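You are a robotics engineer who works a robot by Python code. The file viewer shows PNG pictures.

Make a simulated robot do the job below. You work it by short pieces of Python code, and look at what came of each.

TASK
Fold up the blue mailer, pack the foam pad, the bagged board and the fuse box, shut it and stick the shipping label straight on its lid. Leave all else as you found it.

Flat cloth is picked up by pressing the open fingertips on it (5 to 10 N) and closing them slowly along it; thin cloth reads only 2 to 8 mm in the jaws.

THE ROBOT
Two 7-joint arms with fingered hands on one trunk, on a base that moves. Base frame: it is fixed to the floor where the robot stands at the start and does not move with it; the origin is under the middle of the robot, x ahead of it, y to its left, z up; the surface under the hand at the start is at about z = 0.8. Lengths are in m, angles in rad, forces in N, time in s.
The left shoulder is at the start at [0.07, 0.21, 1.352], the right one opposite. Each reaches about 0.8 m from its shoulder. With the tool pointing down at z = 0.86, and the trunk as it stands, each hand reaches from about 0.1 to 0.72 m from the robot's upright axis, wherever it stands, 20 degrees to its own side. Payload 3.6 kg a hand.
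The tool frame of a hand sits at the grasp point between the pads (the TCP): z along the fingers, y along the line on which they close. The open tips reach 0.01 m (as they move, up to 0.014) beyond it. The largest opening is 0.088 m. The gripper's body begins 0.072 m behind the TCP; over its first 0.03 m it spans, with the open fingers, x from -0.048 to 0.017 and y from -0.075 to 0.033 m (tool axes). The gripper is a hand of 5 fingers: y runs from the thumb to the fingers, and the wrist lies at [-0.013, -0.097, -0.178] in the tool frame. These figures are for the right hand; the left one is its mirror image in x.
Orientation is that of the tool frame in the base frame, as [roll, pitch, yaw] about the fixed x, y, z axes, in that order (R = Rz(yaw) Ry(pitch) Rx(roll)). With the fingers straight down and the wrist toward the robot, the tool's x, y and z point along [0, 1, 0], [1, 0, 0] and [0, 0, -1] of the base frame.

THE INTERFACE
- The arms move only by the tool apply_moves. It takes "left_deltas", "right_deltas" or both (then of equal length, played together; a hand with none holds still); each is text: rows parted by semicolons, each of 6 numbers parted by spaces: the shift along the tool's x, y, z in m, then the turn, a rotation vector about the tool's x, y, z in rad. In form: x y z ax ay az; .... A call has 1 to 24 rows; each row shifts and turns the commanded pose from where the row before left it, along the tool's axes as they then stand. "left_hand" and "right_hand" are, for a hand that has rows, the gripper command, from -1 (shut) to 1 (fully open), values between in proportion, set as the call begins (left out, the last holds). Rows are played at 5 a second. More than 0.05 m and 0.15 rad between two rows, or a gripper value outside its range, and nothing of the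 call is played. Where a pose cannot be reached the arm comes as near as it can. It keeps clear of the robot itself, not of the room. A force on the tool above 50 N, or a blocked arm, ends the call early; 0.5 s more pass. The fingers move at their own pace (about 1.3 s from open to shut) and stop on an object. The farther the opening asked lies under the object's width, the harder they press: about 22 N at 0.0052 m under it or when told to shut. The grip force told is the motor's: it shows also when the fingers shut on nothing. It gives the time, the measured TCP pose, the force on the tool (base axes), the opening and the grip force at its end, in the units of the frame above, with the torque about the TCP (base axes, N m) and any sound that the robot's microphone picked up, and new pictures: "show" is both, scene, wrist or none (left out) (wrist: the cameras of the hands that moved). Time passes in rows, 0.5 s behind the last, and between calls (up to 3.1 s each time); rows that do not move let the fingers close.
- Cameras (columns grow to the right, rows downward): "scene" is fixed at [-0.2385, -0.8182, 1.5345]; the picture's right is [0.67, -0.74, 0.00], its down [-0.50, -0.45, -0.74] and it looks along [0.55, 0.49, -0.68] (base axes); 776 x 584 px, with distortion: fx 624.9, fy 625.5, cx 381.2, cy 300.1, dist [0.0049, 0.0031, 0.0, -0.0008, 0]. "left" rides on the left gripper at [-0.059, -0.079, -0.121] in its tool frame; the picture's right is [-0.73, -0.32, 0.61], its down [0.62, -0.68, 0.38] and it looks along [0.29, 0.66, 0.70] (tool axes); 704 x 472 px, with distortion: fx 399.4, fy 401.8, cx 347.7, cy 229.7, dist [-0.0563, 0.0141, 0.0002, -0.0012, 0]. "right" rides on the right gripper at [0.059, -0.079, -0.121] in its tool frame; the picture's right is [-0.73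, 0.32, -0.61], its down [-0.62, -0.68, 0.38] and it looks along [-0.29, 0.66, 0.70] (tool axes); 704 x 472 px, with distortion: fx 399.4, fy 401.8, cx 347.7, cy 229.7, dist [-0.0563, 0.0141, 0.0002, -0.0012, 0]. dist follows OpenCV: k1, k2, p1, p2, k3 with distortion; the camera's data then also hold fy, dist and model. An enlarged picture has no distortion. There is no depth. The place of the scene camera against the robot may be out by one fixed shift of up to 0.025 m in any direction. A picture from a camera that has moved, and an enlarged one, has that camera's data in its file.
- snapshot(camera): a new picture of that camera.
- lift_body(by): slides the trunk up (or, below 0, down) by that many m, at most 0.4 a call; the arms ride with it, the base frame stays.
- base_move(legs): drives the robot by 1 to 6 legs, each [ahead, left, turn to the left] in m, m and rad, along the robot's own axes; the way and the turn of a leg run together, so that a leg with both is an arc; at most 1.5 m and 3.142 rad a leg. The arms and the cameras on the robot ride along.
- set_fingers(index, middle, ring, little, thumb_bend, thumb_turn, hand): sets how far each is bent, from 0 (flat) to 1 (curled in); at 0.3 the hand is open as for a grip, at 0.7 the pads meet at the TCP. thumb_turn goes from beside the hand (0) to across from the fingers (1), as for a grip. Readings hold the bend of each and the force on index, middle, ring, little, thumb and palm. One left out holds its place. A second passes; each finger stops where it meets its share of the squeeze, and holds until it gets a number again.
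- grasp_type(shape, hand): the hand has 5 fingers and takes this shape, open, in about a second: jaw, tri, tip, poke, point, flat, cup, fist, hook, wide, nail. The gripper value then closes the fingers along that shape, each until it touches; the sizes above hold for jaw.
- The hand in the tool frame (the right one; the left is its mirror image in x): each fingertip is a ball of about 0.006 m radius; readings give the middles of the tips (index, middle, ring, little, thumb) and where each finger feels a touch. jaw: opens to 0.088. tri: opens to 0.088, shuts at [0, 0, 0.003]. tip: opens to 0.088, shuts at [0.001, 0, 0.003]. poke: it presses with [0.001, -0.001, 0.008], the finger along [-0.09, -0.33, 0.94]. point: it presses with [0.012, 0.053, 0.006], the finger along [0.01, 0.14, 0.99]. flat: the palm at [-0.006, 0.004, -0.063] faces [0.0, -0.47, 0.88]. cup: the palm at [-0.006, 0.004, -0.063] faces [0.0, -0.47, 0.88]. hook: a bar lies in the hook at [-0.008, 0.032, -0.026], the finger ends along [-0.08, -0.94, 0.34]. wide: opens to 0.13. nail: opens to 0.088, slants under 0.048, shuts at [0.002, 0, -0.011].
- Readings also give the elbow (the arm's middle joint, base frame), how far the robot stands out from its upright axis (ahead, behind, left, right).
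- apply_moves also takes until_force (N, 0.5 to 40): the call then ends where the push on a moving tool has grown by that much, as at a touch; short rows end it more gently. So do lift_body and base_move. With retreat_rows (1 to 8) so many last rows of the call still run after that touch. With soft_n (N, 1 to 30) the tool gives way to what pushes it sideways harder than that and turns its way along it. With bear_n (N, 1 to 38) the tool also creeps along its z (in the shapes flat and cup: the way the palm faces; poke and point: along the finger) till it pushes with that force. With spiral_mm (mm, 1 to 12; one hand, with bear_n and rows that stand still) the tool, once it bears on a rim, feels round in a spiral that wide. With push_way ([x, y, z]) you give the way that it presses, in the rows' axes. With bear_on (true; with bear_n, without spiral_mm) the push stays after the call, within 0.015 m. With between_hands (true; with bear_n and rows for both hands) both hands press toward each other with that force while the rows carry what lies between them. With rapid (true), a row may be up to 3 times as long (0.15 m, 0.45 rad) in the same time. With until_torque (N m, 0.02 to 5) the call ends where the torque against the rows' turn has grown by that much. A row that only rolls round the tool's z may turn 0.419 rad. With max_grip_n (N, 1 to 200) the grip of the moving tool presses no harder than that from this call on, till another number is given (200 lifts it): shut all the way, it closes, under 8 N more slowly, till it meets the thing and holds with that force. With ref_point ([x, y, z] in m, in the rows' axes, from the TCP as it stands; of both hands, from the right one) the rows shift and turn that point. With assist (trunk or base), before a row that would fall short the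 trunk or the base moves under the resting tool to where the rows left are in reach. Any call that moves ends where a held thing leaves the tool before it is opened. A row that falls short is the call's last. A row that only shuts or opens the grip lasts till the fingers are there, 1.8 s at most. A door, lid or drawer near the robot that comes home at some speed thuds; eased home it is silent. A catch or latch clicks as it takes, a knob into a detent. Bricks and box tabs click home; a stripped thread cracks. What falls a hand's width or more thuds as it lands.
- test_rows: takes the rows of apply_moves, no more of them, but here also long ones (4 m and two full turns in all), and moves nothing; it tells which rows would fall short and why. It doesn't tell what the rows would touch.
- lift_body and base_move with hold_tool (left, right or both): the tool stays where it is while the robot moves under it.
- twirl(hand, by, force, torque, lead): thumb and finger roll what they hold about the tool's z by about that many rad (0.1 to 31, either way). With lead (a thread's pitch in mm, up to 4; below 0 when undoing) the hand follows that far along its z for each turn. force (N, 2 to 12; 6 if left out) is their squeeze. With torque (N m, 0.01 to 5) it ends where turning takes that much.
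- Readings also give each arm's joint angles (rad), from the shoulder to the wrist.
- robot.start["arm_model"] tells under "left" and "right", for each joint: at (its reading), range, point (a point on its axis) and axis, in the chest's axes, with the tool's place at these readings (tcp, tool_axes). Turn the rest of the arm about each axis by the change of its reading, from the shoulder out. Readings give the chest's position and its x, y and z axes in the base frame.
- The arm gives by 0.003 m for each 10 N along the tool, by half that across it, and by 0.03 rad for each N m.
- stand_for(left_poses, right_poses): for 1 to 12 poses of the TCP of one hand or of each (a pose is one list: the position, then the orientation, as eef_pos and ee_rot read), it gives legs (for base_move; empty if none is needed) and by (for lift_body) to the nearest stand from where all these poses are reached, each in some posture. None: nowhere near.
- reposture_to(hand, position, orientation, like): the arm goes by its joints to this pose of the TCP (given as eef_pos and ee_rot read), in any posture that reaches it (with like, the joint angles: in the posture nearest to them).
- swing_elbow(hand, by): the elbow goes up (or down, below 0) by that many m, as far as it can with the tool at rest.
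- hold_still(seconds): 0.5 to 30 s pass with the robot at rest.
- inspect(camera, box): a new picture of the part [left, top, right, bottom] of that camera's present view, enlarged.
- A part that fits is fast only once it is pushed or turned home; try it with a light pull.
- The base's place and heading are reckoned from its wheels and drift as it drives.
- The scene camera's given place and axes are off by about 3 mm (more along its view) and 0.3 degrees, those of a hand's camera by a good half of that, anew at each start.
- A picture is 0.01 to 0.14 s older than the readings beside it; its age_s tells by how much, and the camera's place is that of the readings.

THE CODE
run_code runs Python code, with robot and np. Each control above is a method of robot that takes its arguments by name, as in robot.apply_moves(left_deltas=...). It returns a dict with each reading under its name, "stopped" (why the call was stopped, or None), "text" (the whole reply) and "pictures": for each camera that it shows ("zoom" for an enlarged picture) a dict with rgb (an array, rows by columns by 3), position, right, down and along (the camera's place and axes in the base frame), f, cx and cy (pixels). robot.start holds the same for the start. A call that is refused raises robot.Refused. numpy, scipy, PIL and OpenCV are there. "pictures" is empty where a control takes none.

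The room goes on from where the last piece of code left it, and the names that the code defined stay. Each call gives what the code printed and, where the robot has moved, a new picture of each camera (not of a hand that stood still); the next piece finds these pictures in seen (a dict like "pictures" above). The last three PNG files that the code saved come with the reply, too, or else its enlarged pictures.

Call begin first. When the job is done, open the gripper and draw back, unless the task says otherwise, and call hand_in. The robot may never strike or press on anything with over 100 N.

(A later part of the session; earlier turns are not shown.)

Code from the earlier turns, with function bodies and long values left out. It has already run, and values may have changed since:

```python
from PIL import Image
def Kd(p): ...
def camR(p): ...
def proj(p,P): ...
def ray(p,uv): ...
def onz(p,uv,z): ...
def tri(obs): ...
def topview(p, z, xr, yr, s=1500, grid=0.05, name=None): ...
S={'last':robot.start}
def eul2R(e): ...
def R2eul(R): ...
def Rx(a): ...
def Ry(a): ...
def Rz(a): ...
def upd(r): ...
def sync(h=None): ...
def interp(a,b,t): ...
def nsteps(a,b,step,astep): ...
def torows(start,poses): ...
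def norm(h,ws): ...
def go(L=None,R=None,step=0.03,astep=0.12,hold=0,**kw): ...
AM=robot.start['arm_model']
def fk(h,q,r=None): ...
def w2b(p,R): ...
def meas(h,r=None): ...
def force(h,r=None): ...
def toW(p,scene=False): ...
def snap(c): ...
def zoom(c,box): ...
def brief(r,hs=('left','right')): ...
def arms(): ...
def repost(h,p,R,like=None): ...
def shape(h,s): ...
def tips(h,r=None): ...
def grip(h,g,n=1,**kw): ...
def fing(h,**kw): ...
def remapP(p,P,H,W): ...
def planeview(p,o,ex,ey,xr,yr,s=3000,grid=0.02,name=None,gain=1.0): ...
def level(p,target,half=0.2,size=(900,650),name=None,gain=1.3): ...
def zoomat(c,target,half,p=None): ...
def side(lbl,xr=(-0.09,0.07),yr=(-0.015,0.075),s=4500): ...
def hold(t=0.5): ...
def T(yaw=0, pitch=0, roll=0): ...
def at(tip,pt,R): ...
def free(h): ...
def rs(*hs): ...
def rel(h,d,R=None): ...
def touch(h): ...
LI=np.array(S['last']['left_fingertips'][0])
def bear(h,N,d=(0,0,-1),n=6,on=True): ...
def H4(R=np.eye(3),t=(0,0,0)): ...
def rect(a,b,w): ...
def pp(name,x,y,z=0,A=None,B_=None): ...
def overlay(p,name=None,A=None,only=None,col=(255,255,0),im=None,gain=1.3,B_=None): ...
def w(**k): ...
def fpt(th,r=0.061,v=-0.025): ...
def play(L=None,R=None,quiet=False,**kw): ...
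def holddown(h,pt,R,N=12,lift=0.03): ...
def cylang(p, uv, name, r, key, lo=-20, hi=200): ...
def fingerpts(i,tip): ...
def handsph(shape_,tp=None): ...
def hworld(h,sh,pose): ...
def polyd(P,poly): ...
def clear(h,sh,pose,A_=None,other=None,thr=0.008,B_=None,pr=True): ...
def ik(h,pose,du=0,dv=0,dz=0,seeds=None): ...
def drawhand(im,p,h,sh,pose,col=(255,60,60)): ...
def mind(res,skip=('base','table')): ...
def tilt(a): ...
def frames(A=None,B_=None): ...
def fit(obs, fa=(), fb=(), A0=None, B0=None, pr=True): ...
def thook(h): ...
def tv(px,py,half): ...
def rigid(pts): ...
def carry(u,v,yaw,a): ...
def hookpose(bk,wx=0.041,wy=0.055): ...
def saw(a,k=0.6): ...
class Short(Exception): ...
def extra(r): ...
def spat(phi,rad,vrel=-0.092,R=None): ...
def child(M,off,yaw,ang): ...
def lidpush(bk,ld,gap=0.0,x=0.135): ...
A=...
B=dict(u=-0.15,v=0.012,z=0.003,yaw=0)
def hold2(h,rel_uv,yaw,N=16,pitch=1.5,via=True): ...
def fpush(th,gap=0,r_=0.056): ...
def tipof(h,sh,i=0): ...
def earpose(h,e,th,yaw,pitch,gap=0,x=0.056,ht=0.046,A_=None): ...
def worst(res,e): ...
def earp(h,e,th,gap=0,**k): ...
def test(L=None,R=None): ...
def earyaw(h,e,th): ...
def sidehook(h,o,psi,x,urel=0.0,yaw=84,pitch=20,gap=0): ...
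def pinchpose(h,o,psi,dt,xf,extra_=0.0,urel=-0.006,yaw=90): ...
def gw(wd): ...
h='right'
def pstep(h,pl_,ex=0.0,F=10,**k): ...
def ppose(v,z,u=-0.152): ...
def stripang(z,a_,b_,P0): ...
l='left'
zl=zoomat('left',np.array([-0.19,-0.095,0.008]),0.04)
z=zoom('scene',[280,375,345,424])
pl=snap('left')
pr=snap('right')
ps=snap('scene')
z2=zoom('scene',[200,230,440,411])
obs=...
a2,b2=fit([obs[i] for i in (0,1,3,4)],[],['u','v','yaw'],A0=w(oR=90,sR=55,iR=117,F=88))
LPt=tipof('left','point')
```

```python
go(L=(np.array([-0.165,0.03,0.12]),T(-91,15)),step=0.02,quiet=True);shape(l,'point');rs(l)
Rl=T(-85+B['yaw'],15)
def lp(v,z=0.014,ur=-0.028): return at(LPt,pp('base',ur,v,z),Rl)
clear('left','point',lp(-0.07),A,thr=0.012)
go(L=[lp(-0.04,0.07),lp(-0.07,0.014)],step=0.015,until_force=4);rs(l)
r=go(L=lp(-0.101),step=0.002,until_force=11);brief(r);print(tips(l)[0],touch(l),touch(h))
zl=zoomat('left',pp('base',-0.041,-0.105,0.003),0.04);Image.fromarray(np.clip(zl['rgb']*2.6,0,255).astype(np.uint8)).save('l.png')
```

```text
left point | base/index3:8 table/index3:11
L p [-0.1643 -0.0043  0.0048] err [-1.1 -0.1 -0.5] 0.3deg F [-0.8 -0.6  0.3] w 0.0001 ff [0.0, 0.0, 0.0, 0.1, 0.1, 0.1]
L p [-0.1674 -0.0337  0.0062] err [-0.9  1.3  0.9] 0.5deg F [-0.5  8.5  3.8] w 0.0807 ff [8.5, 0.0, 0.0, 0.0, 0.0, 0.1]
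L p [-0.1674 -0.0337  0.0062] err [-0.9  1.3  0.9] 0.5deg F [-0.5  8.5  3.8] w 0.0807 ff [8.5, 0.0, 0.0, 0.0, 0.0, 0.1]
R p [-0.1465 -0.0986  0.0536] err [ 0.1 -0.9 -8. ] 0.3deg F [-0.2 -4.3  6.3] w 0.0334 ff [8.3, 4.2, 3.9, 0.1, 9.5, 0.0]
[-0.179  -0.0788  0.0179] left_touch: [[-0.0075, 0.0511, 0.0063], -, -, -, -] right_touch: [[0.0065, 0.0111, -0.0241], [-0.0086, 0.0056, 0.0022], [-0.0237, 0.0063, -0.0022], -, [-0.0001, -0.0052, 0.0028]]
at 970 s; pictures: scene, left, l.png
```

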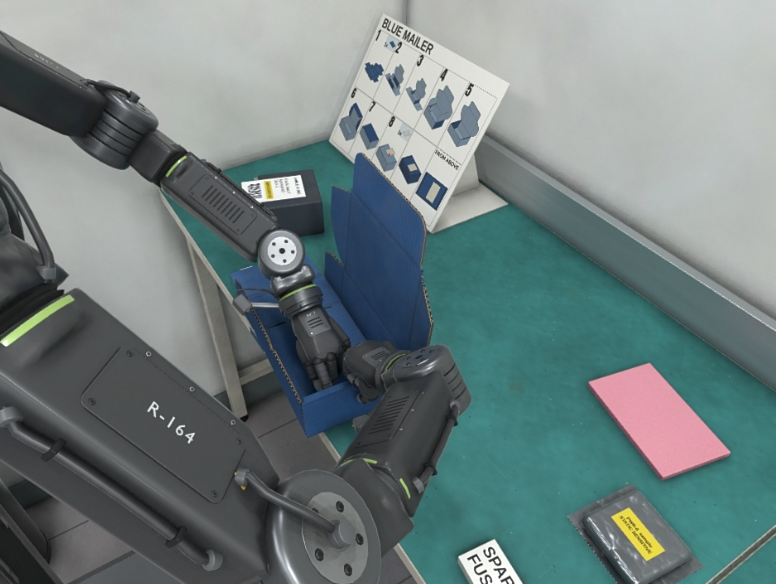

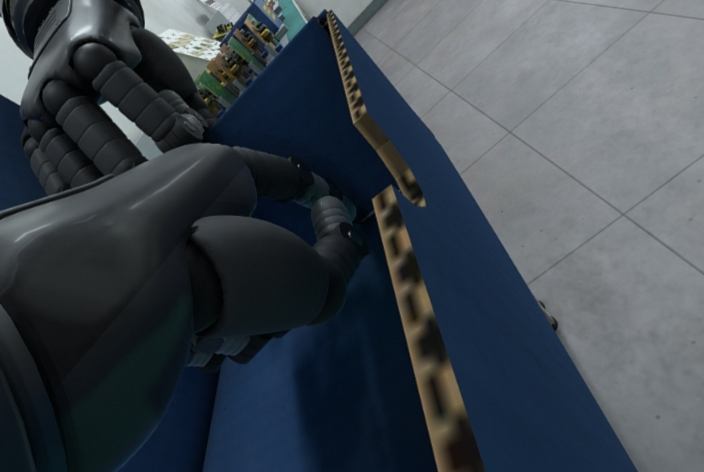

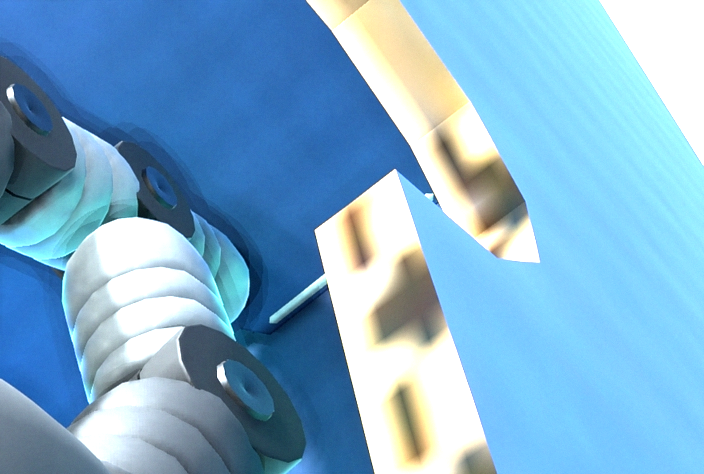

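```python
def brel(p_):
    M=frames()['base'];return ((np.array(p_)-M[:3,3])@M[:3,:3]).round(4)
for v in (-0.104,-0.107,-0.110):
    r=go(L=lp(v,z=0.013),step=0.0015,hold=1,quiet=True);brief(r);print('  ',brel(tips(l)[0]),touch(h))
    if np.linalg.norm(force(l))>17 or 'click' in r['text']:break
zl=zoomat('left',pp('base',-0.041,-0.105,0.003),0.04);Image.fromarray(np.clip(zl['rgb']*2.6,0,255).astype(np.uint8)).save('l.png')
z=zoom('scene',[280,375,345,424]);Image.fromarray(np.clip(z['rgb']*1.6,0,255).astype(np.uint8)).save('z.png')
```

```text
L p [-0.1658 -0.0365  0.0031] err [ 1.   1.4 -1.2] 0.6deg F [ 1.  13.7 -0.4] w 0.0 ff [13.3, 0.0, 0.1, 0.0, 0.1, 0.1]
R p [-0.1457 -0.1011  0.0545] err [ 0.9 -3.4 -7.1] 0.3deg F [-0.5 -9.6  6.8] w 0.034 ff [6.9, 3.3, 2.9, 0.0, 13.1, 0.0]
   [-0.0273 -0.1041  0.0114] right_touch: [[0.0064, 0.0093, -0.0243], [-0.0093, 0.0056, 0.0016], [-0.024, 0.0036, -0.0017], -, [-0.0001, -0.0062, 0.0022]]
L p [-0.1652 -0.0393  0.0029] err [ 1.9  1.7 -1.4] 0.7deg F [ 2.2  9.7 -3.7] w 0.0805 ff [8.5, 0.0, 0.1, 0.1, 0.0, 0.0]
R p [-0.1453 -0.1011  0.0546] err [ 1.3 -3.4 -7. ] 0.4deg F [-0.3 -8.3  7.8] w 0.0346 ff [7.0, 4.3, 4.7, 0.1, 14.5, 0.0]
   [-0.0271 -0.1088  0.0166] right_touch: [[0.0066, 0.0065, -0.0247], [-0.0091, 0.0018, 0.0005], [-0.0242, 0.0019, -0.0033], -, [0.0, -0.0079, 0.003]]
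L p [-0.1649 -0.0399  0.0034] err [ 2.5  4.  -0.9] 0.8deg F [ 0.4 11.9 -0.3] w 0.0001 ff [11.8, 0.1, 0.1, 0.1, 0.0, 0.1]
R p [-0.1453 -0.1015  0.0542] err [ 1.4 -3.8 -7.4] 0.8deg F [ -1.4 -10.2   7.2] w 0.0378 ff [0.4, 3.7, 4.0, 0.1, 18.5, 0.0]
   [-0.0261 -0.1086  0.0138] right_touch: [[0.0066, 0.0061, -0.026], [-0.0096, 0.0007, -0.0006], [-0.0248, 0.0007, -0.0042], -, [0.0001, -0.0089, 0.0041]]
at 974 s; pictures: scene, right, left, l.png, z.png
```

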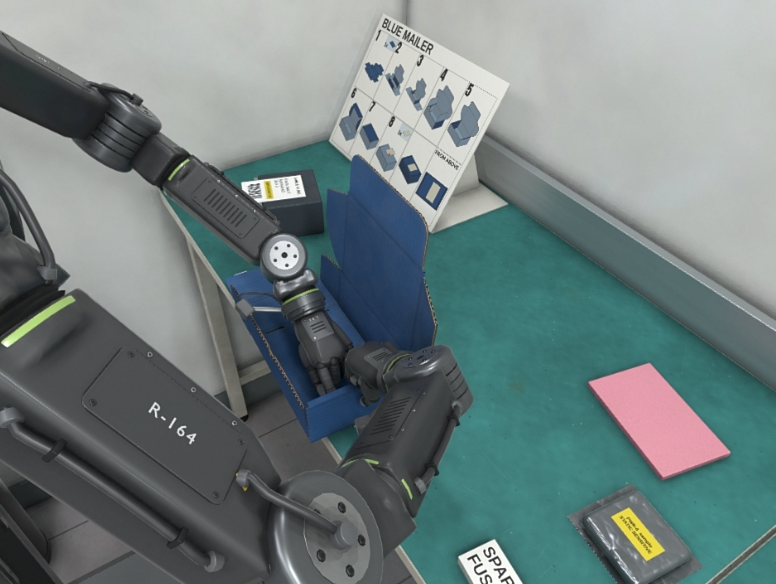

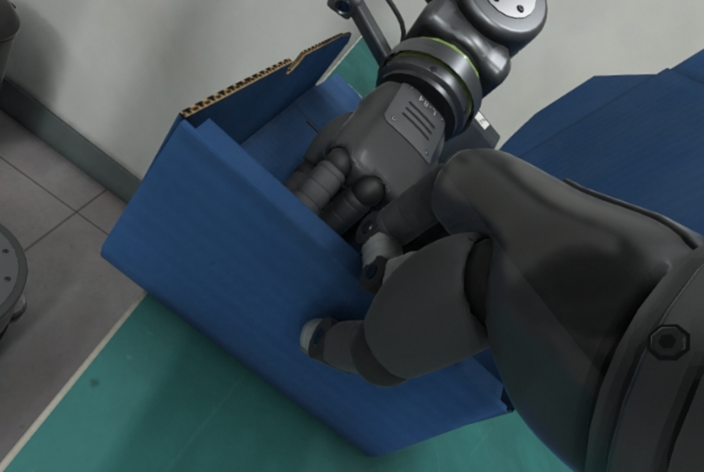

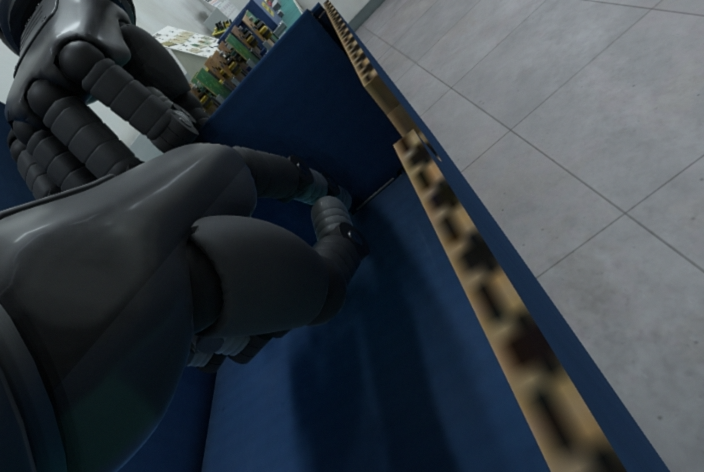

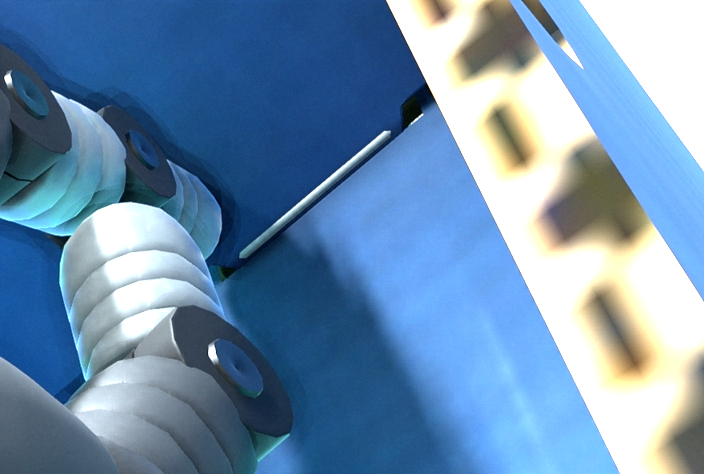

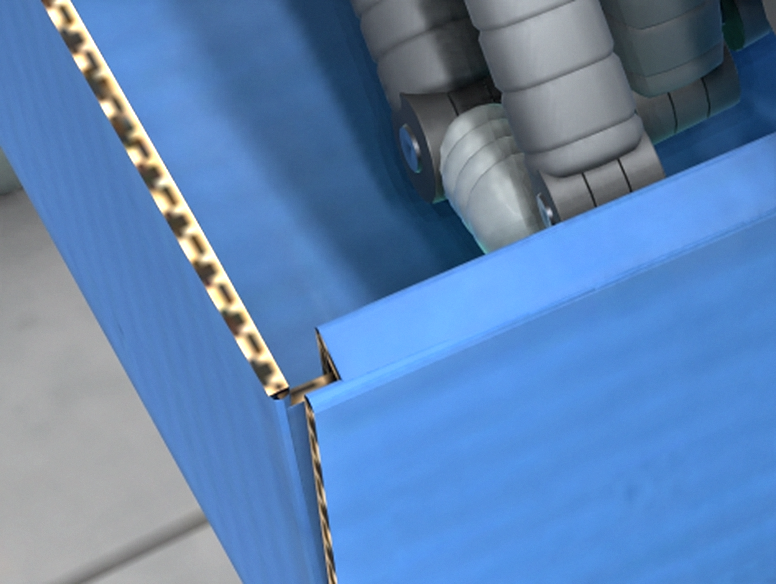

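```python
sync(h)
r=bear(h,28,n=12);brief(r);print(touch(h),r['right_bend'])
zl=zoomat('left',pp('base',-0.041,-0.105,0.003),0.04);Image.fromarray(np.clip(zl['rgb']*2.6,0,255).astype(np.uint8)).save('l.png')
z=zoom('scene',[280,375,345,424]);Image.fromarray(np.clip(z['rgb']*1.6,0,255).astype(np.uint8)).save('z.png')
```

```text
R p [-0.1448 -0.1031  0.0528] err [ 0.5 -1.6 -1.4] 0.6deg F [ -1.1 -12.2  26. ] w 0.0376 ff [19.6, 5.8, 6.6, 0.0, 17.7, 0.0]
L p [-0.167  -0.0438  0.0018] err [ 0.4  0.1 -2.5] 0.7deg F [ 1.9  8.2 -2.1] w 0.0808 ff [8.9, 0.0, 0.0, 0.1, 0.0, 0.0]
R p [-0.1448 -0.1031  0.0528] err [ 0.5 -1.6 -1.4] 0.6deg F [ -1.1 -12.2  26. ] w 0.0376 ff [19.6, 5.8, 6.6, 0.0, 17.7, 0.0]
right_touch: [[0.0069, 0.0072, -0.0262], [-0.008, 0.0014, -0.0007], [-0.0254, 0.0016, -0.0039], -, [-0.0001, -0.0091, 0.0046]] [1.0, 0.71, 0.72, 0.31, 0.65, 1.0]
at 977 s; pictures: scene, left, l.png, z.png
```

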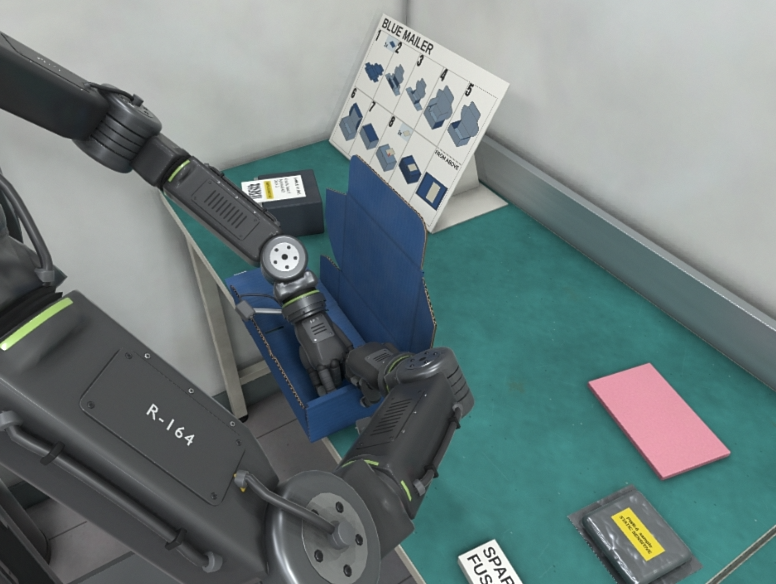

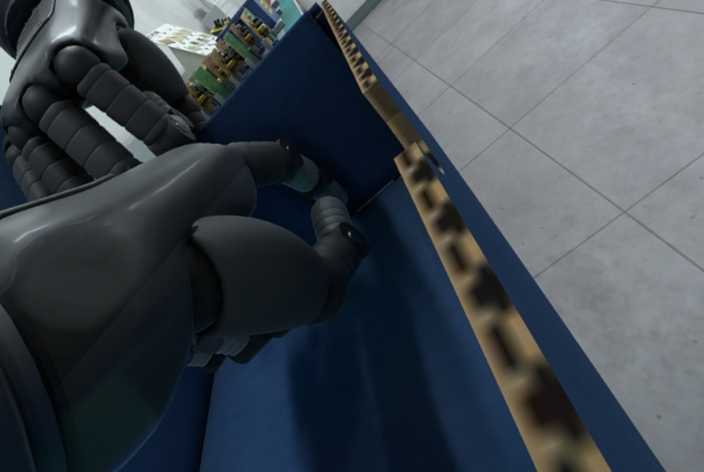

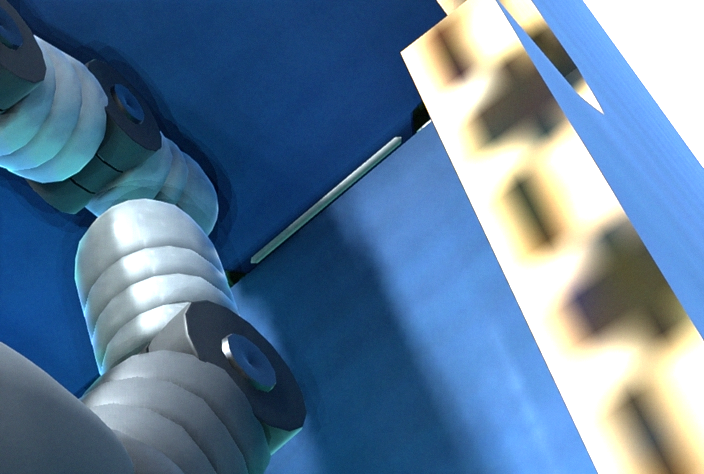

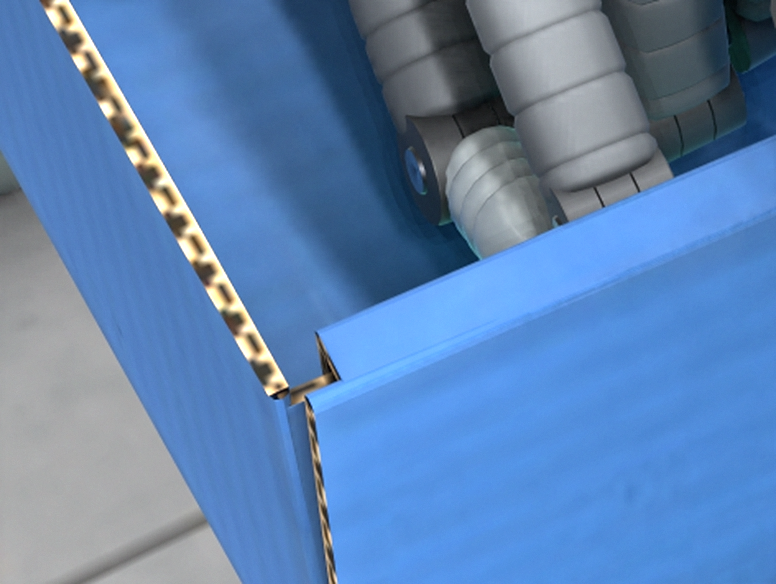

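```python
go(L=[lp(-0.08,0.016),lp(-0.03,0.06),lp(0.0,0.10)],step=0.01,quiet=True);rs(l);brief(S['last']);print(touch(h),S['last']['right_bend'])
shape(l,'poke');rs(l)
go(L=(np.array([-0.15,0.05,0.115]),T(-90,15)),step=0.02,until_force=5)
pl=snap('left')
zl=zoomat('left',pp('base',0.0,-0.105,0.02),0.09,p=pl);Image.fromarray(np.clip(zl['rgb']*2.6,0,255).astype(np.uint8)).save('l.png')
```

```text
>> heard: click, click
L p [-0.157   0.063   0.0912] err [0. 0. 0.] 0.0deg F [-0.2 -0.1  0.2] w 0.0808 ff [0.1, 0.0, 0.1, 0.0, 0.0, 0.1]
R p [-0.1447 -0.103   0.0527] err [ 0.5 -1.5 -1.5] 0.7deg F [-1.9 -9.9 26.7] w 0.0368 ff [20.2, 6.3, 7.0, 0.1, 17.1, 0.0]
right_touch: [[0.0066, 0.0087, -0.026], [-0.0074, 0.0014, 0.0001], [-0.0247, 0.0019, -0.0041], -, [-0.0002, -0.0089, 0.0044]] [1.0, 0.71, 0.71, 0.31, 0.65, 1.0]
L p [-0.149   0.0503  0.1163] err [1.  0.3 1.3] 0.5deg F [ 0.  -0.1 -0.5] w 0.0 ff [0.1, 0.0, 0.1, 0.0, 0.0, 0.0]
at 985 s; pictures: scene, left, l.png
```

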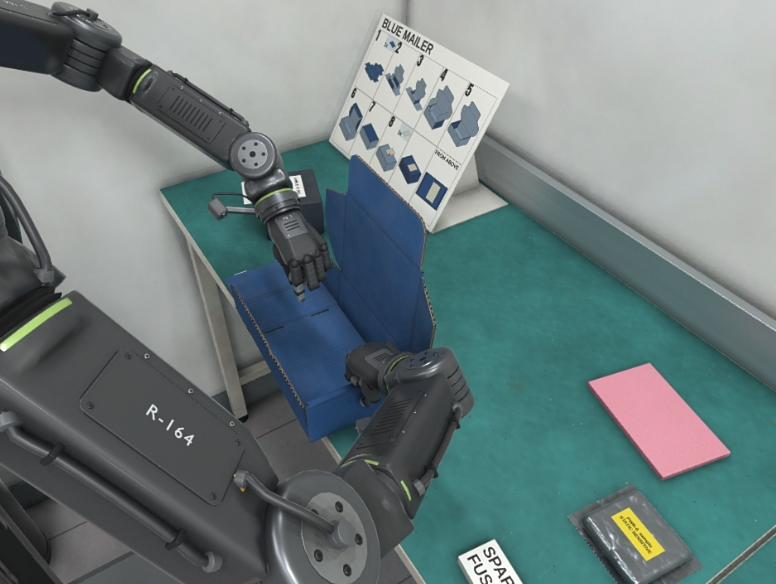

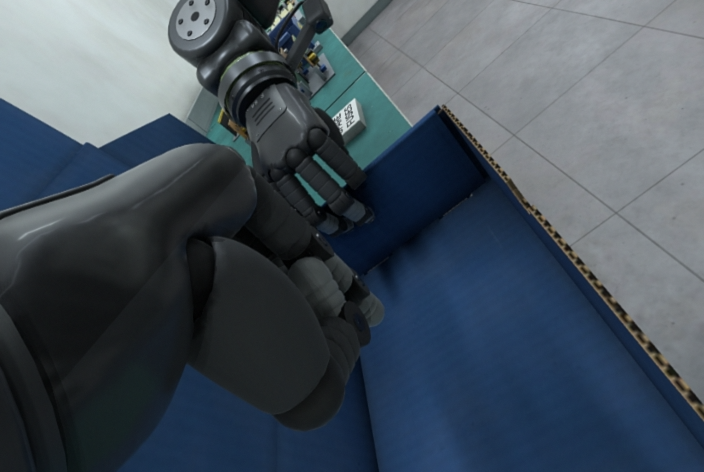

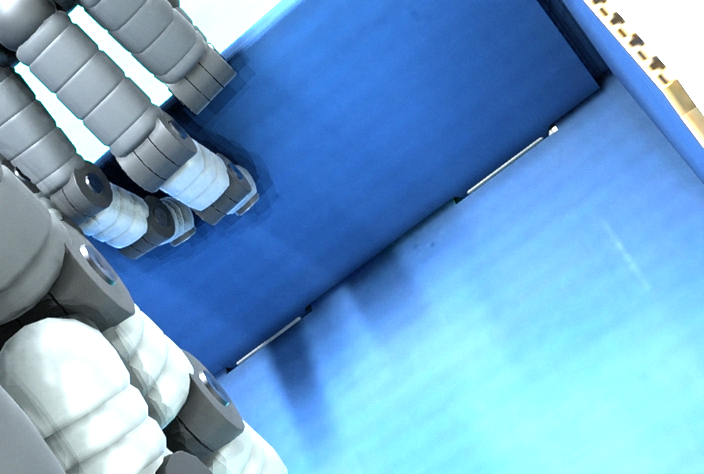

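```python
sync(h)
go(R=rel(h,[0,-0.003,0.008]),step=0.002,quiet=True)
r=fing(h,middle=0.45,ring=0.45,thumb_bend=0.5);sync(h)
go(R=[rel(h,[0,0,0.03]),(np.array([-0.15,-0.17,0.15]),T(84,20))],step=0.015,until_force=8);shape(h,'point');rs(h)
pl=snap('left');pr=snap('right');z2=zoom('scene',[200,140,480,450]);z=zoom('scene',[280,375,345,424])
A.update(oR=90,sR=60,iR=120)
overlay(z2,'ov.png',gain=1.6);overlay(pr,'ovr.png',gain=2);Image.fromarray(np.clip(z['rgb']*1.6,0,255).astype(np.uint8)).save('z.png')
```

```text
>> heard: click, click
  >> heard: click, click
R p [-0.1512 -0.1723  0.1493] err [-1.2 -2.3 -0.7] 0.3deg F [-0.1 -0.  -0.1] w 0.0416 ff [0.0, 0.0, 0.1, 0.0, 0.0, 0.0]
at 996 s; pictures: scene, right, ov.png, ovr.png, z.png
```

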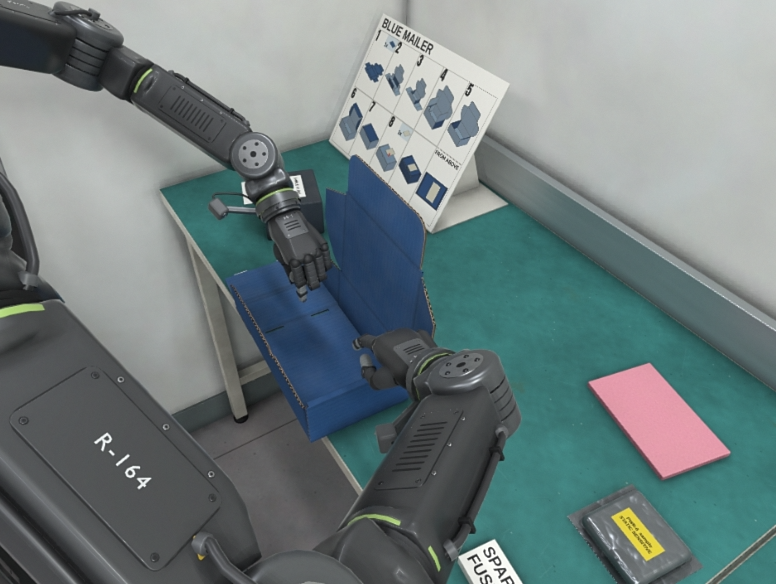

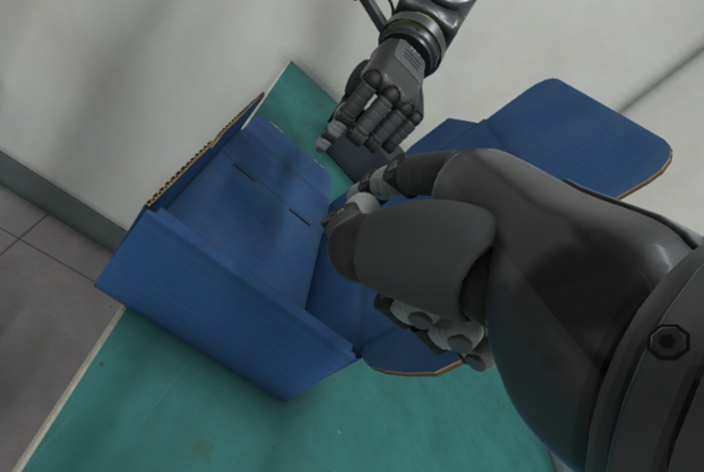

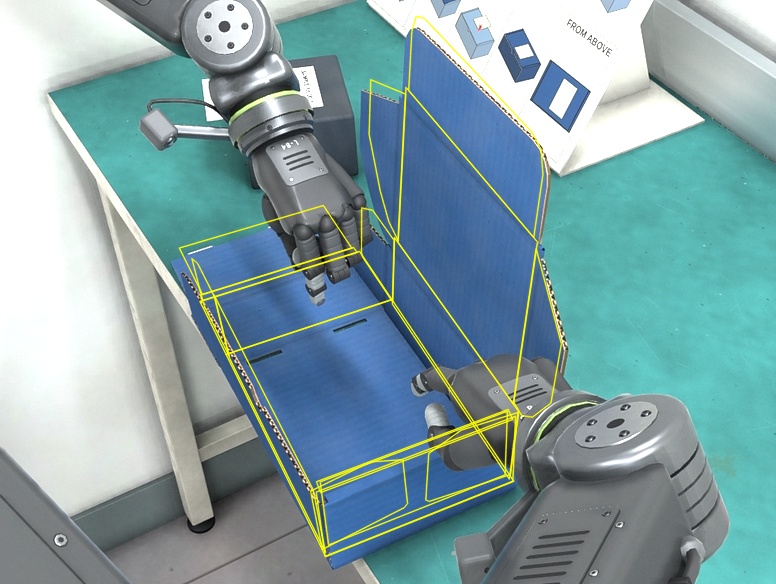

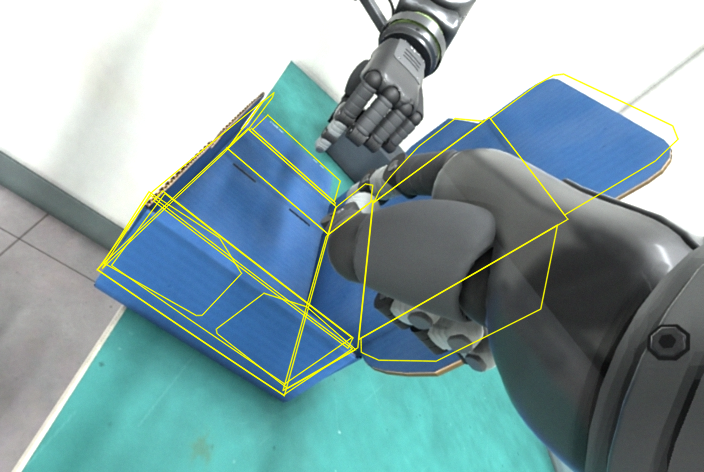

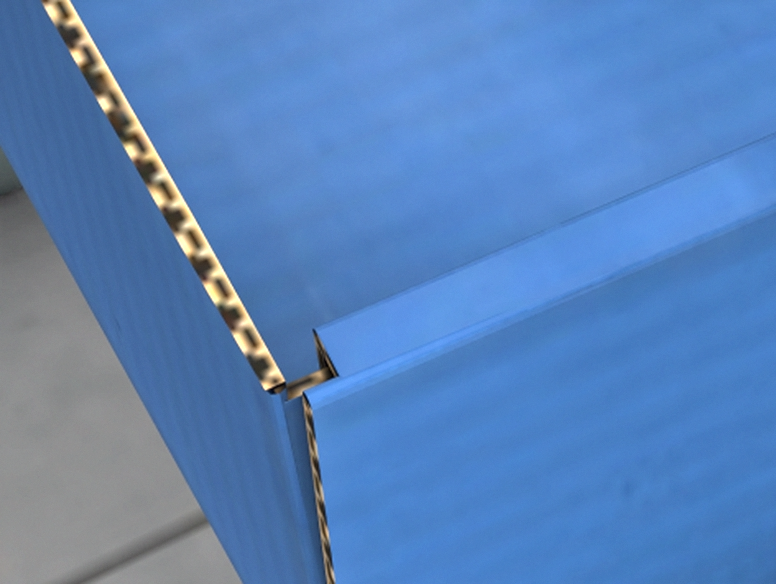

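```python
obs=[(pr,'oR',(0,-0.0778,-0.003),(95,286)),(pr,'oR',(0,0.0778,-0.003),(287,403)),(z2,'oR',(0,-0.0778,-0.003),(330,568)),(z2,'iL',(0.073,0.073,0),(171,262)),(z2,'base',(-0.041,0.1095),(267,357)),(z2,'base',(0.041,0.1095),(350,323)),(pr,'base',(-0.041,0.1095),(245,172)),(pr,'base',(0.041,0.1095),(299,217))]
a2,b2=fit(obs,[],['u','v','yaw']);B.update(u=b2['u'],v=b2['v'],yaw=b2['yaw'])
overlay(z2,'ov.png',gain=1.6);overlay(pr,'ovr.png',gain=2)
RPt=tipof('right','point')
for v,yaw,pt in [(-0.095,95,25),(-0.095,105,25),(-0.095,105,40),(-0.1,115,30),(-0.1,95,45)]:
    P=at(RPt,pp('Bk',0.052,v,-0.009),T(yaw+B['yaw'],pt));print(v,yaw,pt,ik('right',P)[:2],end=' ');clear('right','point',P,A,thr=0.012)
```

```text
{} {'u': np.float64(-0.1408), 'v': np.float64(0.0083), 'yaw': np.float64(-3.5192)} res [-5. -1. -2.  1.  6. -1. -2. -5. -1. -4.  2. -2. -1. -1.  1. -1.]
-0.095 95 25 (np.float64(0.03), array([ 0.82,  0.23, -0.89,  0.2 ,  2.07, -1.35, -2.19])) right point | Bk/index2:-1 Bk/index3:0 wR/index2:0 wR/index1:1 lid/index2:1 eBR/index2:2 Bk/index1:2 lid/index1:3 eBR/index1:5 eBR/index3:6 lid/index3:6 oR/thumb3:7
-0.095 105 25 (np.float64(0.148), array([ 0.88,  0.22, -1.23,  0.2 ,  2.29, -1.34, -2.25])) right point | Bk/index3:0 Bk/index2:0 wR/index2:2 lid/index2:2 wR/index1:3 eBR/index2:4 Bk/index1:4 lid/index1:5 eBR/index3:7 lid/index3:7 eBR/index1:8 wR/index3:9
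-0.095 105 40 (np.float64(0.332), array([ 0.79,  0.22, -0.88,  0.19,  2.14, -1.36, -2.32])) right point | Bk/index3:0 Bk/index2:1 eBR/index2:4 eBR/index3:5 lid/index2:6 Bk/index1:6 wR/index2:7 wR/index1:8 eBR/index1:8 lid/index3:9 oR/index2:10 wR/index3:11
-0.1 115 30 (np.float64(0.323), array([ 0.91,  0.21, -1.46,  0.19,  2.48, -1.34, -2.35])) right point | Bk/index3:0 Bk/index2:2 eBR/index2:4 eBR/index3:4 lid/index2:6 wR/index2:7 lid/index3:8 Bk/index1:8 wR/index1:9 wR/index3:10 oR/index2:10 oR/index3:10
-0.1 95 45 (np.float64(0.279), array([ 0.72,  0.25, -0.83,  0.19,  2.28, -1.35, -2.33])) right point | Bk/index3:0 Bk/index2:0 eBR/index2:2 eBR/index3:2 oR/index2:6 oR/index3:7 wR/index1:8 wR/index2:8 eBR/index1:9 lid/index2:10 oR/index1:10 Bk/index1:10
at 996 s; pictures: ov.png, ovr.png
```

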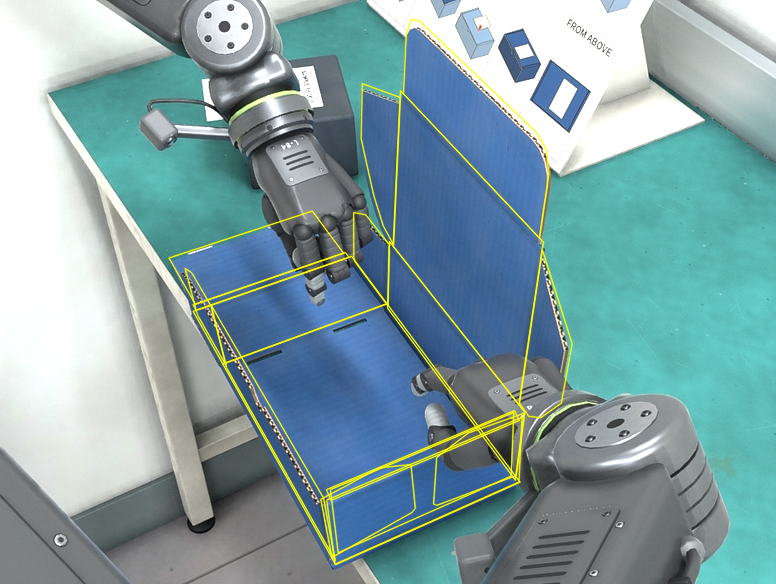

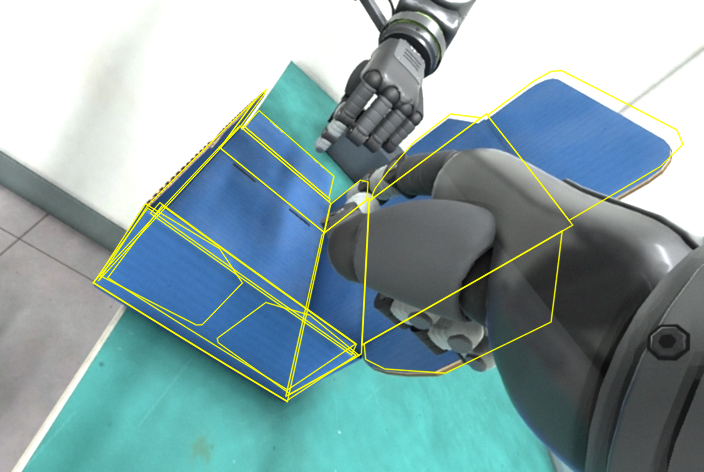

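```python
print(S['last']['left_joint angles'], np.array(AM['right']['range']).round(2).tolist())
PR_=at(RPt,pp('Bk',0.052,-0.097,-0.02),T(100+B['yaw'],32))
PL_=at(LI,pp('F',0.058,0.085,-0.02),T(-65+B['yaw'],20))
for du,dz in [(0,-0.06),(0,-0.1),(0.05,0),(0.05,-0.05),(0.08,0),(0.08,-0.04)]:
    print(du,dz,ik('right',PR_,du=du,dz=dz),ik('left',PL_,du=du,dz=dz))
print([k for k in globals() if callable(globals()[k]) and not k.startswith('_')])
```

```text
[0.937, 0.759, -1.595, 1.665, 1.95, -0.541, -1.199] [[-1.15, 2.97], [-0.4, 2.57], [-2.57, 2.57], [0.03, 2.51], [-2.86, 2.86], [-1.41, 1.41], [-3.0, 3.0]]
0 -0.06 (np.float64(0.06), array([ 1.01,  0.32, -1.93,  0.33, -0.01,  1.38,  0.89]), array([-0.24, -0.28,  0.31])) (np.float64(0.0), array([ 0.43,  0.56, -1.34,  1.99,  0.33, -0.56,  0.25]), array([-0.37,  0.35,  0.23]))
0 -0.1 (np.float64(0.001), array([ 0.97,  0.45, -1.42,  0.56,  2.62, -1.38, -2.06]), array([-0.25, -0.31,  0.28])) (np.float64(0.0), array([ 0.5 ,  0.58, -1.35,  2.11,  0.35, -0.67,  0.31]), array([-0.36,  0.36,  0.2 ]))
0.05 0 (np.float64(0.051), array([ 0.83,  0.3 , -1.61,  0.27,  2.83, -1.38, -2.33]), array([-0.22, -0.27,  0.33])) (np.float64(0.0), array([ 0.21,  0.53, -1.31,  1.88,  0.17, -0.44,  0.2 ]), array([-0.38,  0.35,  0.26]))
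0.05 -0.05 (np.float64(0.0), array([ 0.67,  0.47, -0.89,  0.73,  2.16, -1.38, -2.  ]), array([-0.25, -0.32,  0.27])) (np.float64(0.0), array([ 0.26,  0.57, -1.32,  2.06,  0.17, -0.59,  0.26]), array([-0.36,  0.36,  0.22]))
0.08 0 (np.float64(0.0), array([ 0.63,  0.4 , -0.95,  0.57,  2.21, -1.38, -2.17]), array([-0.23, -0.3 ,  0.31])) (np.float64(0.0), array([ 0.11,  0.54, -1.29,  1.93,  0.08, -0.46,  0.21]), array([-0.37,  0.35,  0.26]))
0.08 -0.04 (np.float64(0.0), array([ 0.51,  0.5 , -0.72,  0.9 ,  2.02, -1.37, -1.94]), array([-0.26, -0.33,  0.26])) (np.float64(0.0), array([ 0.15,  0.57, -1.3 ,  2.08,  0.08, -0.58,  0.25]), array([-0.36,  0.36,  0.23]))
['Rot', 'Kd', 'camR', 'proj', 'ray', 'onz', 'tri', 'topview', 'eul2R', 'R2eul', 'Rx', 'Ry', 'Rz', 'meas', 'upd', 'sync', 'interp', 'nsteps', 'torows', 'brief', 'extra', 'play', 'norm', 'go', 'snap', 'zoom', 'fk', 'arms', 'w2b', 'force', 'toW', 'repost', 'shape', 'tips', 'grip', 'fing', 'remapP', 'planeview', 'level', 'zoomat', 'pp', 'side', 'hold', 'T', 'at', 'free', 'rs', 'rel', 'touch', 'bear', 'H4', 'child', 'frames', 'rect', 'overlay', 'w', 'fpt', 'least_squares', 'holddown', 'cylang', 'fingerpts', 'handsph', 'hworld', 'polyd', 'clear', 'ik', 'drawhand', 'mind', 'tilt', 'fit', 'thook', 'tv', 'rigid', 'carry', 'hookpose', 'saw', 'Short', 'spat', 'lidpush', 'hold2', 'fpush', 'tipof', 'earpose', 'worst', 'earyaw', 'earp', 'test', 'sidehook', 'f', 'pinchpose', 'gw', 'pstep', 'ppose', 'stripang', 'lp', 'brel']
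at 996 s; pictures: none, as the robot has not moved
```

```python
go(L=(np.array([-0.19,0.05,0.14]),T(-80,18)),R=(np.array([-0.13,-0.23,0.14]),T(88,25)),step=0.02,quiet=True)
r=upd(robot.base_move(legs=[[0.07,0,0]],hold_tool='both'));extra(r)
r=upd(robot.lift_body(by=-0.04,hold_tool='both'));extra(r);sync();brief(r);arms()
def rb(x=0.052,v=-0.097,g=0.012,A_=None): return at(RPt,pp('Bk',x,v,-0.009-g,A_),T(100+B['yaw'],32))
def lf(x=0.058,v=0.085,g=0.012,A_=None): return at(LI,pp('F',x,v,-0.009-g,A_),T(-65+B['yaw'],20))
WPR=[(np.array([-0.05,-0.26,0.11]),T(95,30)),rb(v=-0.19,g=0.025),rb(g=0.02)]
WPL=[(np.array([-0.25,0.0,0.125]),T(-68,20)),lf(x=0.10,g=0.016),lf(g=0.016)]
for P in WPR: print(ik('right',P)[0],end=' ');clear('right','point',P,thr=0.012)
for P in WPL: print(ik('left',P)[0],end=' ');clear('left','poke',P,thr=0.012)
```

```text
L p [-0.189   0.051   0.1427] err [0. 0. 0.] 0.0deg F [ 0.5  0.  -0.1] w 0.0 ff [0.0, 0.0, 0.0, 0.1, 0.0, 0.1]
R p [-0.1303 -0.2296  0.14  ] err [0. 0. 0.] 0.0deg F [-0.2  0.7  0.4] w 0.0806 ff [0.0, 0.1, 0.0, 0.0, 0.1, 0.0]
left q [0.812, 1.045, -1.588, 2.278, 0.972, -0.375, -0.176] elbowW [-0.2947  0.4646  0.3701]
right q [0.199, 1.213, -0.693, 1.785, 2.306, -0.979, -1.689] elbowW [-0.3779 -0.4889  0.373 ]
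chestW [-0.4902  0.0027  0.493 ] base [-0.171, -0.2446, -0.268]
0.0 right point | 
0.052 right point | 
0.0 right point | 
0.0 left poke | 
0.0 left poke | 
0.0 left poke | F/ring2:11 F/ring3:11 F/middle2:12
at 1002 s; pictures: scene, right, left
```

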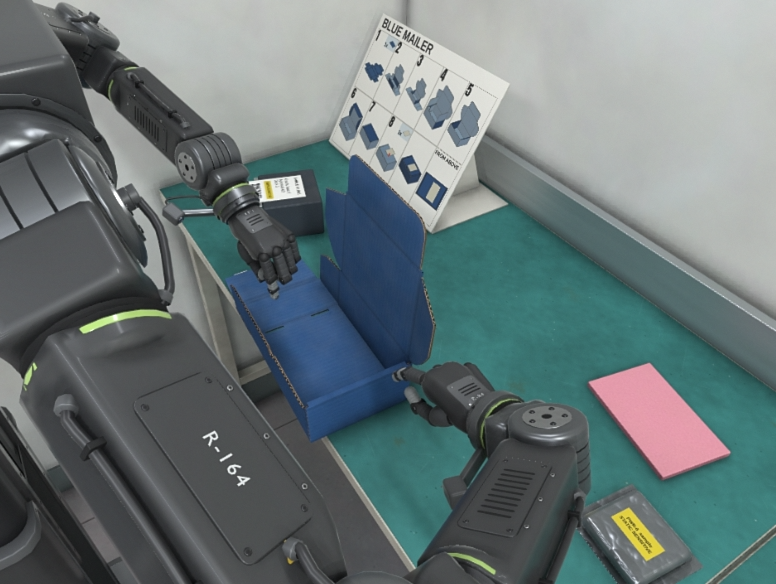

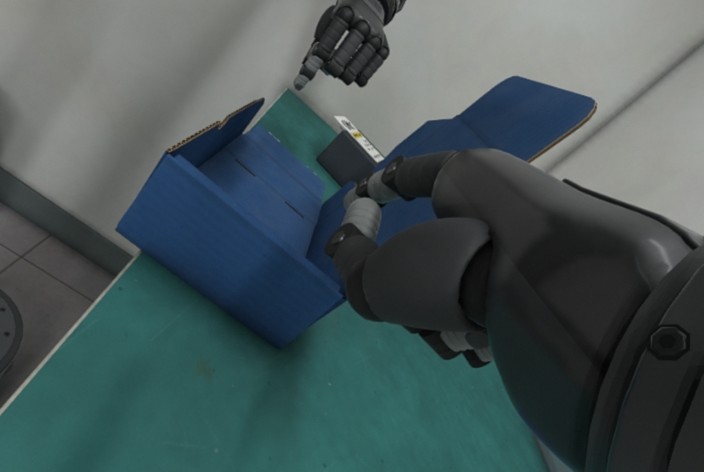

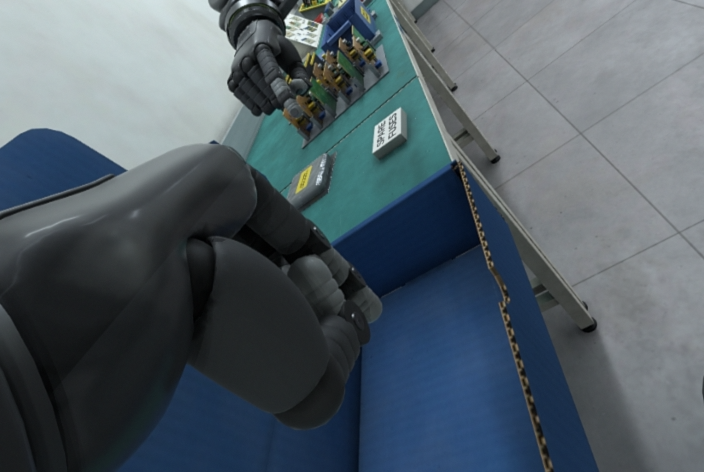

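```python
WPR=[(np.array([-0.06,-0.27,0.12]),T(88,22)),at(RPt,pp('Bk',0.06,-0.17,-0.034),T(88,24)),rb(g=0.016)]
for P in WPR: print(ik('right',P)[0],end=' ');clear('right','point',P,thr=0.012)
go(R=WPR,step=0.02,until_force=4)
go(L=WPL,step=0.02,until_force=4);rs();arms()
pr=snap('right');overlay(pr,'ovr.png',gain=2);pl=snap('left');overlay(pl,'ovl.png',gain=2)
```

```text
0.0 right point | 
0.0 right point | 
0.0 right point | 
R p [-0.0253 -0.1364  0.0277] err [ 1.9 -0.1  1.2] 0.3deg F [-0.2 -0.6 -0.2] w 0.0806 ff [0.0, 0.0, 0.0, 0.0, 0.0, 0.0]
L p [-0.2495 -0.0696  0.0617] err [-2.2  0.1  0.6] 0.2deg F [-0.3 -0.6  0.3] w 0.0 ff [0.0, 0.1, 0.0, 0.0, 0.0, 0.0]
left q [0.164, 0.583, -1.309, 2.091, 0.077, -0.579, 0.265] elbowW [-0.374   0.3605  0.2261]
right q [0.602, 0.506, -0.876, 0.833, 2.155, -1.342, -1.984] elbowW [-0.2489 -0.3358  0.2747]
chestW [-0.4893  0.0017  0.4935] base [-0.1709, -0.2446, -0.268]
at 1021 s; pictures: scene, right, left, ovr.png, ovl.png
```

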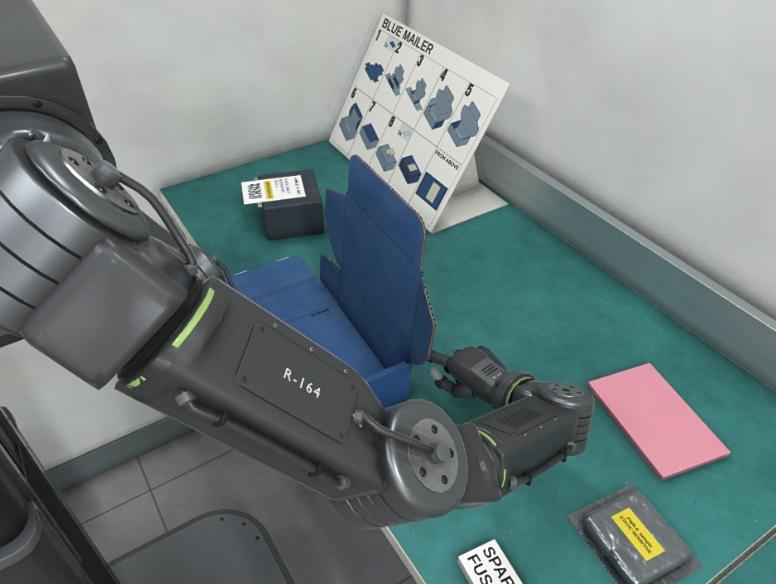

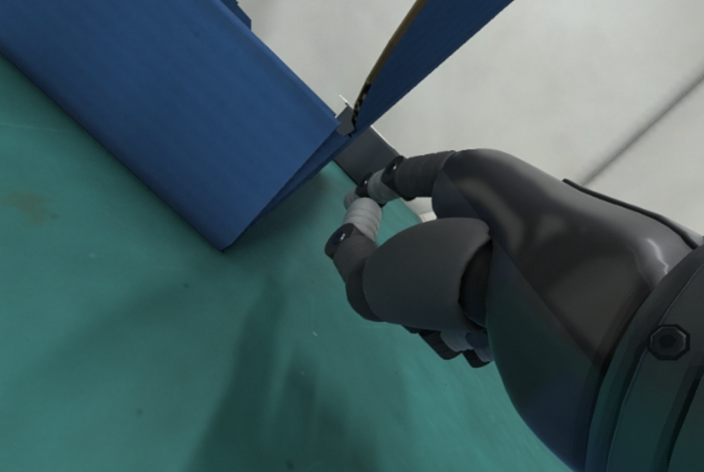

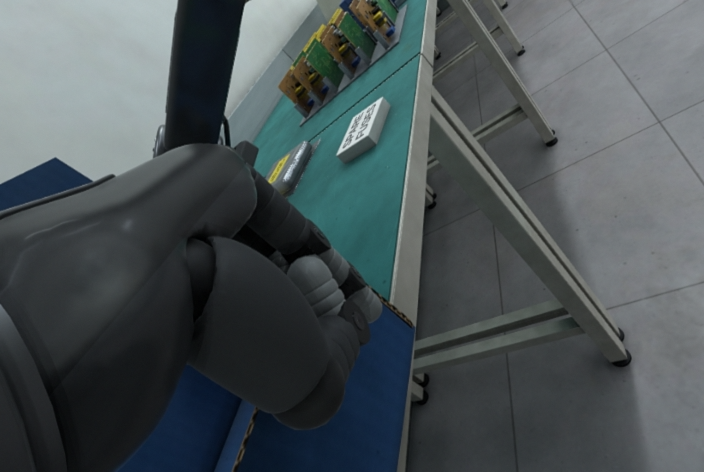

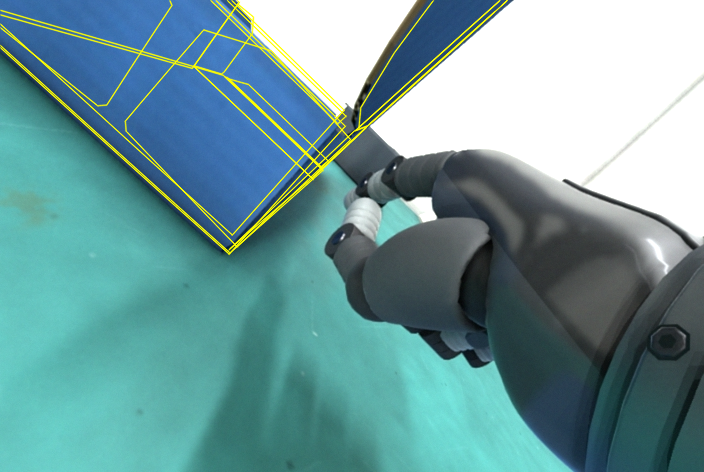

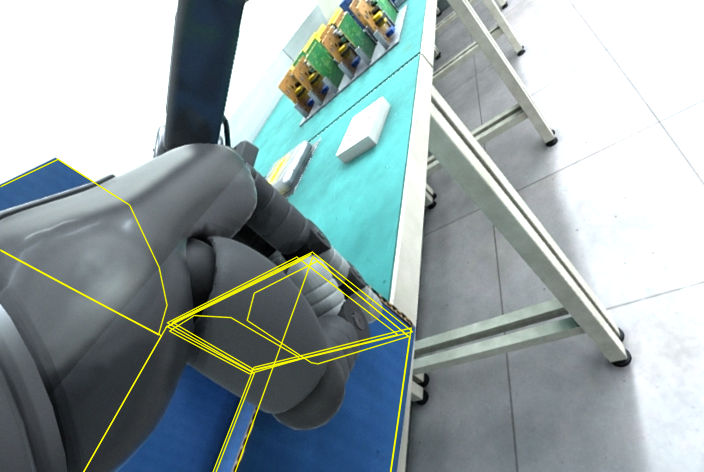

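```python
go(L=lf(v=0.092,g=0.002),R=rb(v=-0.094,g=0.002),step=0.004,until_force=3)
a9=w(F=91,Bk=91)
for g in (0.0,-0.002,-0.004):
    r=go(L=lf(v=0.092,g=g,A_=a9),R=rb(v=-0.094,g=g,A_=a9),step=0.002,hold=1)
    print(brel(tips(l)[0]),brel(tips(h)[0]))
    if abs(force(h)[0])>9:break
pr=snap('right');zr=zoom('right',[200,70,440,230]);overlay(zr,'ovr.png',A=w(F=90,Bk=90),gain=2,only=['Bk','oR','base'])
Image.fromarray(np.clip(zr['rgb']*2.2,0,255).astype(np.uint8)).save('zr.png')
```

```text
L p [-0.2338 -0.0793  0.0611] err [-0.1 -1.7 -0.4] 0.1deg F [-1.2 -0.6 -0.4] w 0.0 ff [0.8, 0.0, 0.0, 0.0, 0.0, 0.0]
R p [-0.0423 -0.1316  0.0262] err [-1.3  0.8 -1.2] 0.6deg F [ 1.2  0.6 -0.4] w 0.0806 ff [0.4, 0.1, 0.0, 0.0, 0.1, 0.0]
L p [-0.2286 -0.0783  0.0605] err [ 0.1 -0.5 -1.5] 0.1deg F [-0.7 -0.7  0.1] w 0.0 ff [1.4, 0.0, 0.0, 0.0, 0.0, 0.0]
R p [-0.0496 -0.1312  0.0278] err [-2.2  0.8 -0.6] 0.5deg F [ 1.9  0.6 -0.2] w 0.0806 ff [1.1, 0.0, 0.1, 0.0, 0.1, 0.0]
[-0.0847 -0.0919  0.055 ] [ 0.0811 -0.0899  0.0519]
L p [-0.227  -0.0779  0.0603] err [-0.3  0.1 -1.7] 0.2deg F [-3.9  0.1 -0.5] w 0.0 ff [3.4, 0.1, 0.1, 0.1, 0.1, 0.0]
R p [-0.0501 -0.1308  0.0274] err [-0.6  1.1 -0.9] 0.5deg F [4.1 0.  0.4] w 0.0806 ff [3.9, 0.1, 0.0, 0.1, 0.1, 0.0]
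[-0.0823 -0.0923  0.0544] [ 0.0817 -0.0921  0.0515]
L p [-0.2264 -0.0782  0.0605] err [-1.7 -0.1 -1.5] 0.4deg F [-10.    0.    1.7] w 0.0 ff [8.5, 0.0, 0.1, 0.0, 0.0, 0.0]
R p [-0.0504 -0.1309  0.0274] err [ 1.   0.8 -0.9] 0.9deg F [ 6.7 -0.6  0. ] w 0.0806 ff [7.5, 0.0, 0.1, 0.1, 0.1, 0.0]
[-0.0817 -0.0926  0.0546] [ 0.0817 -0.092   0.0515]
at 1027 s; pictures: scene, right, left, ovr.png, zr.png
```

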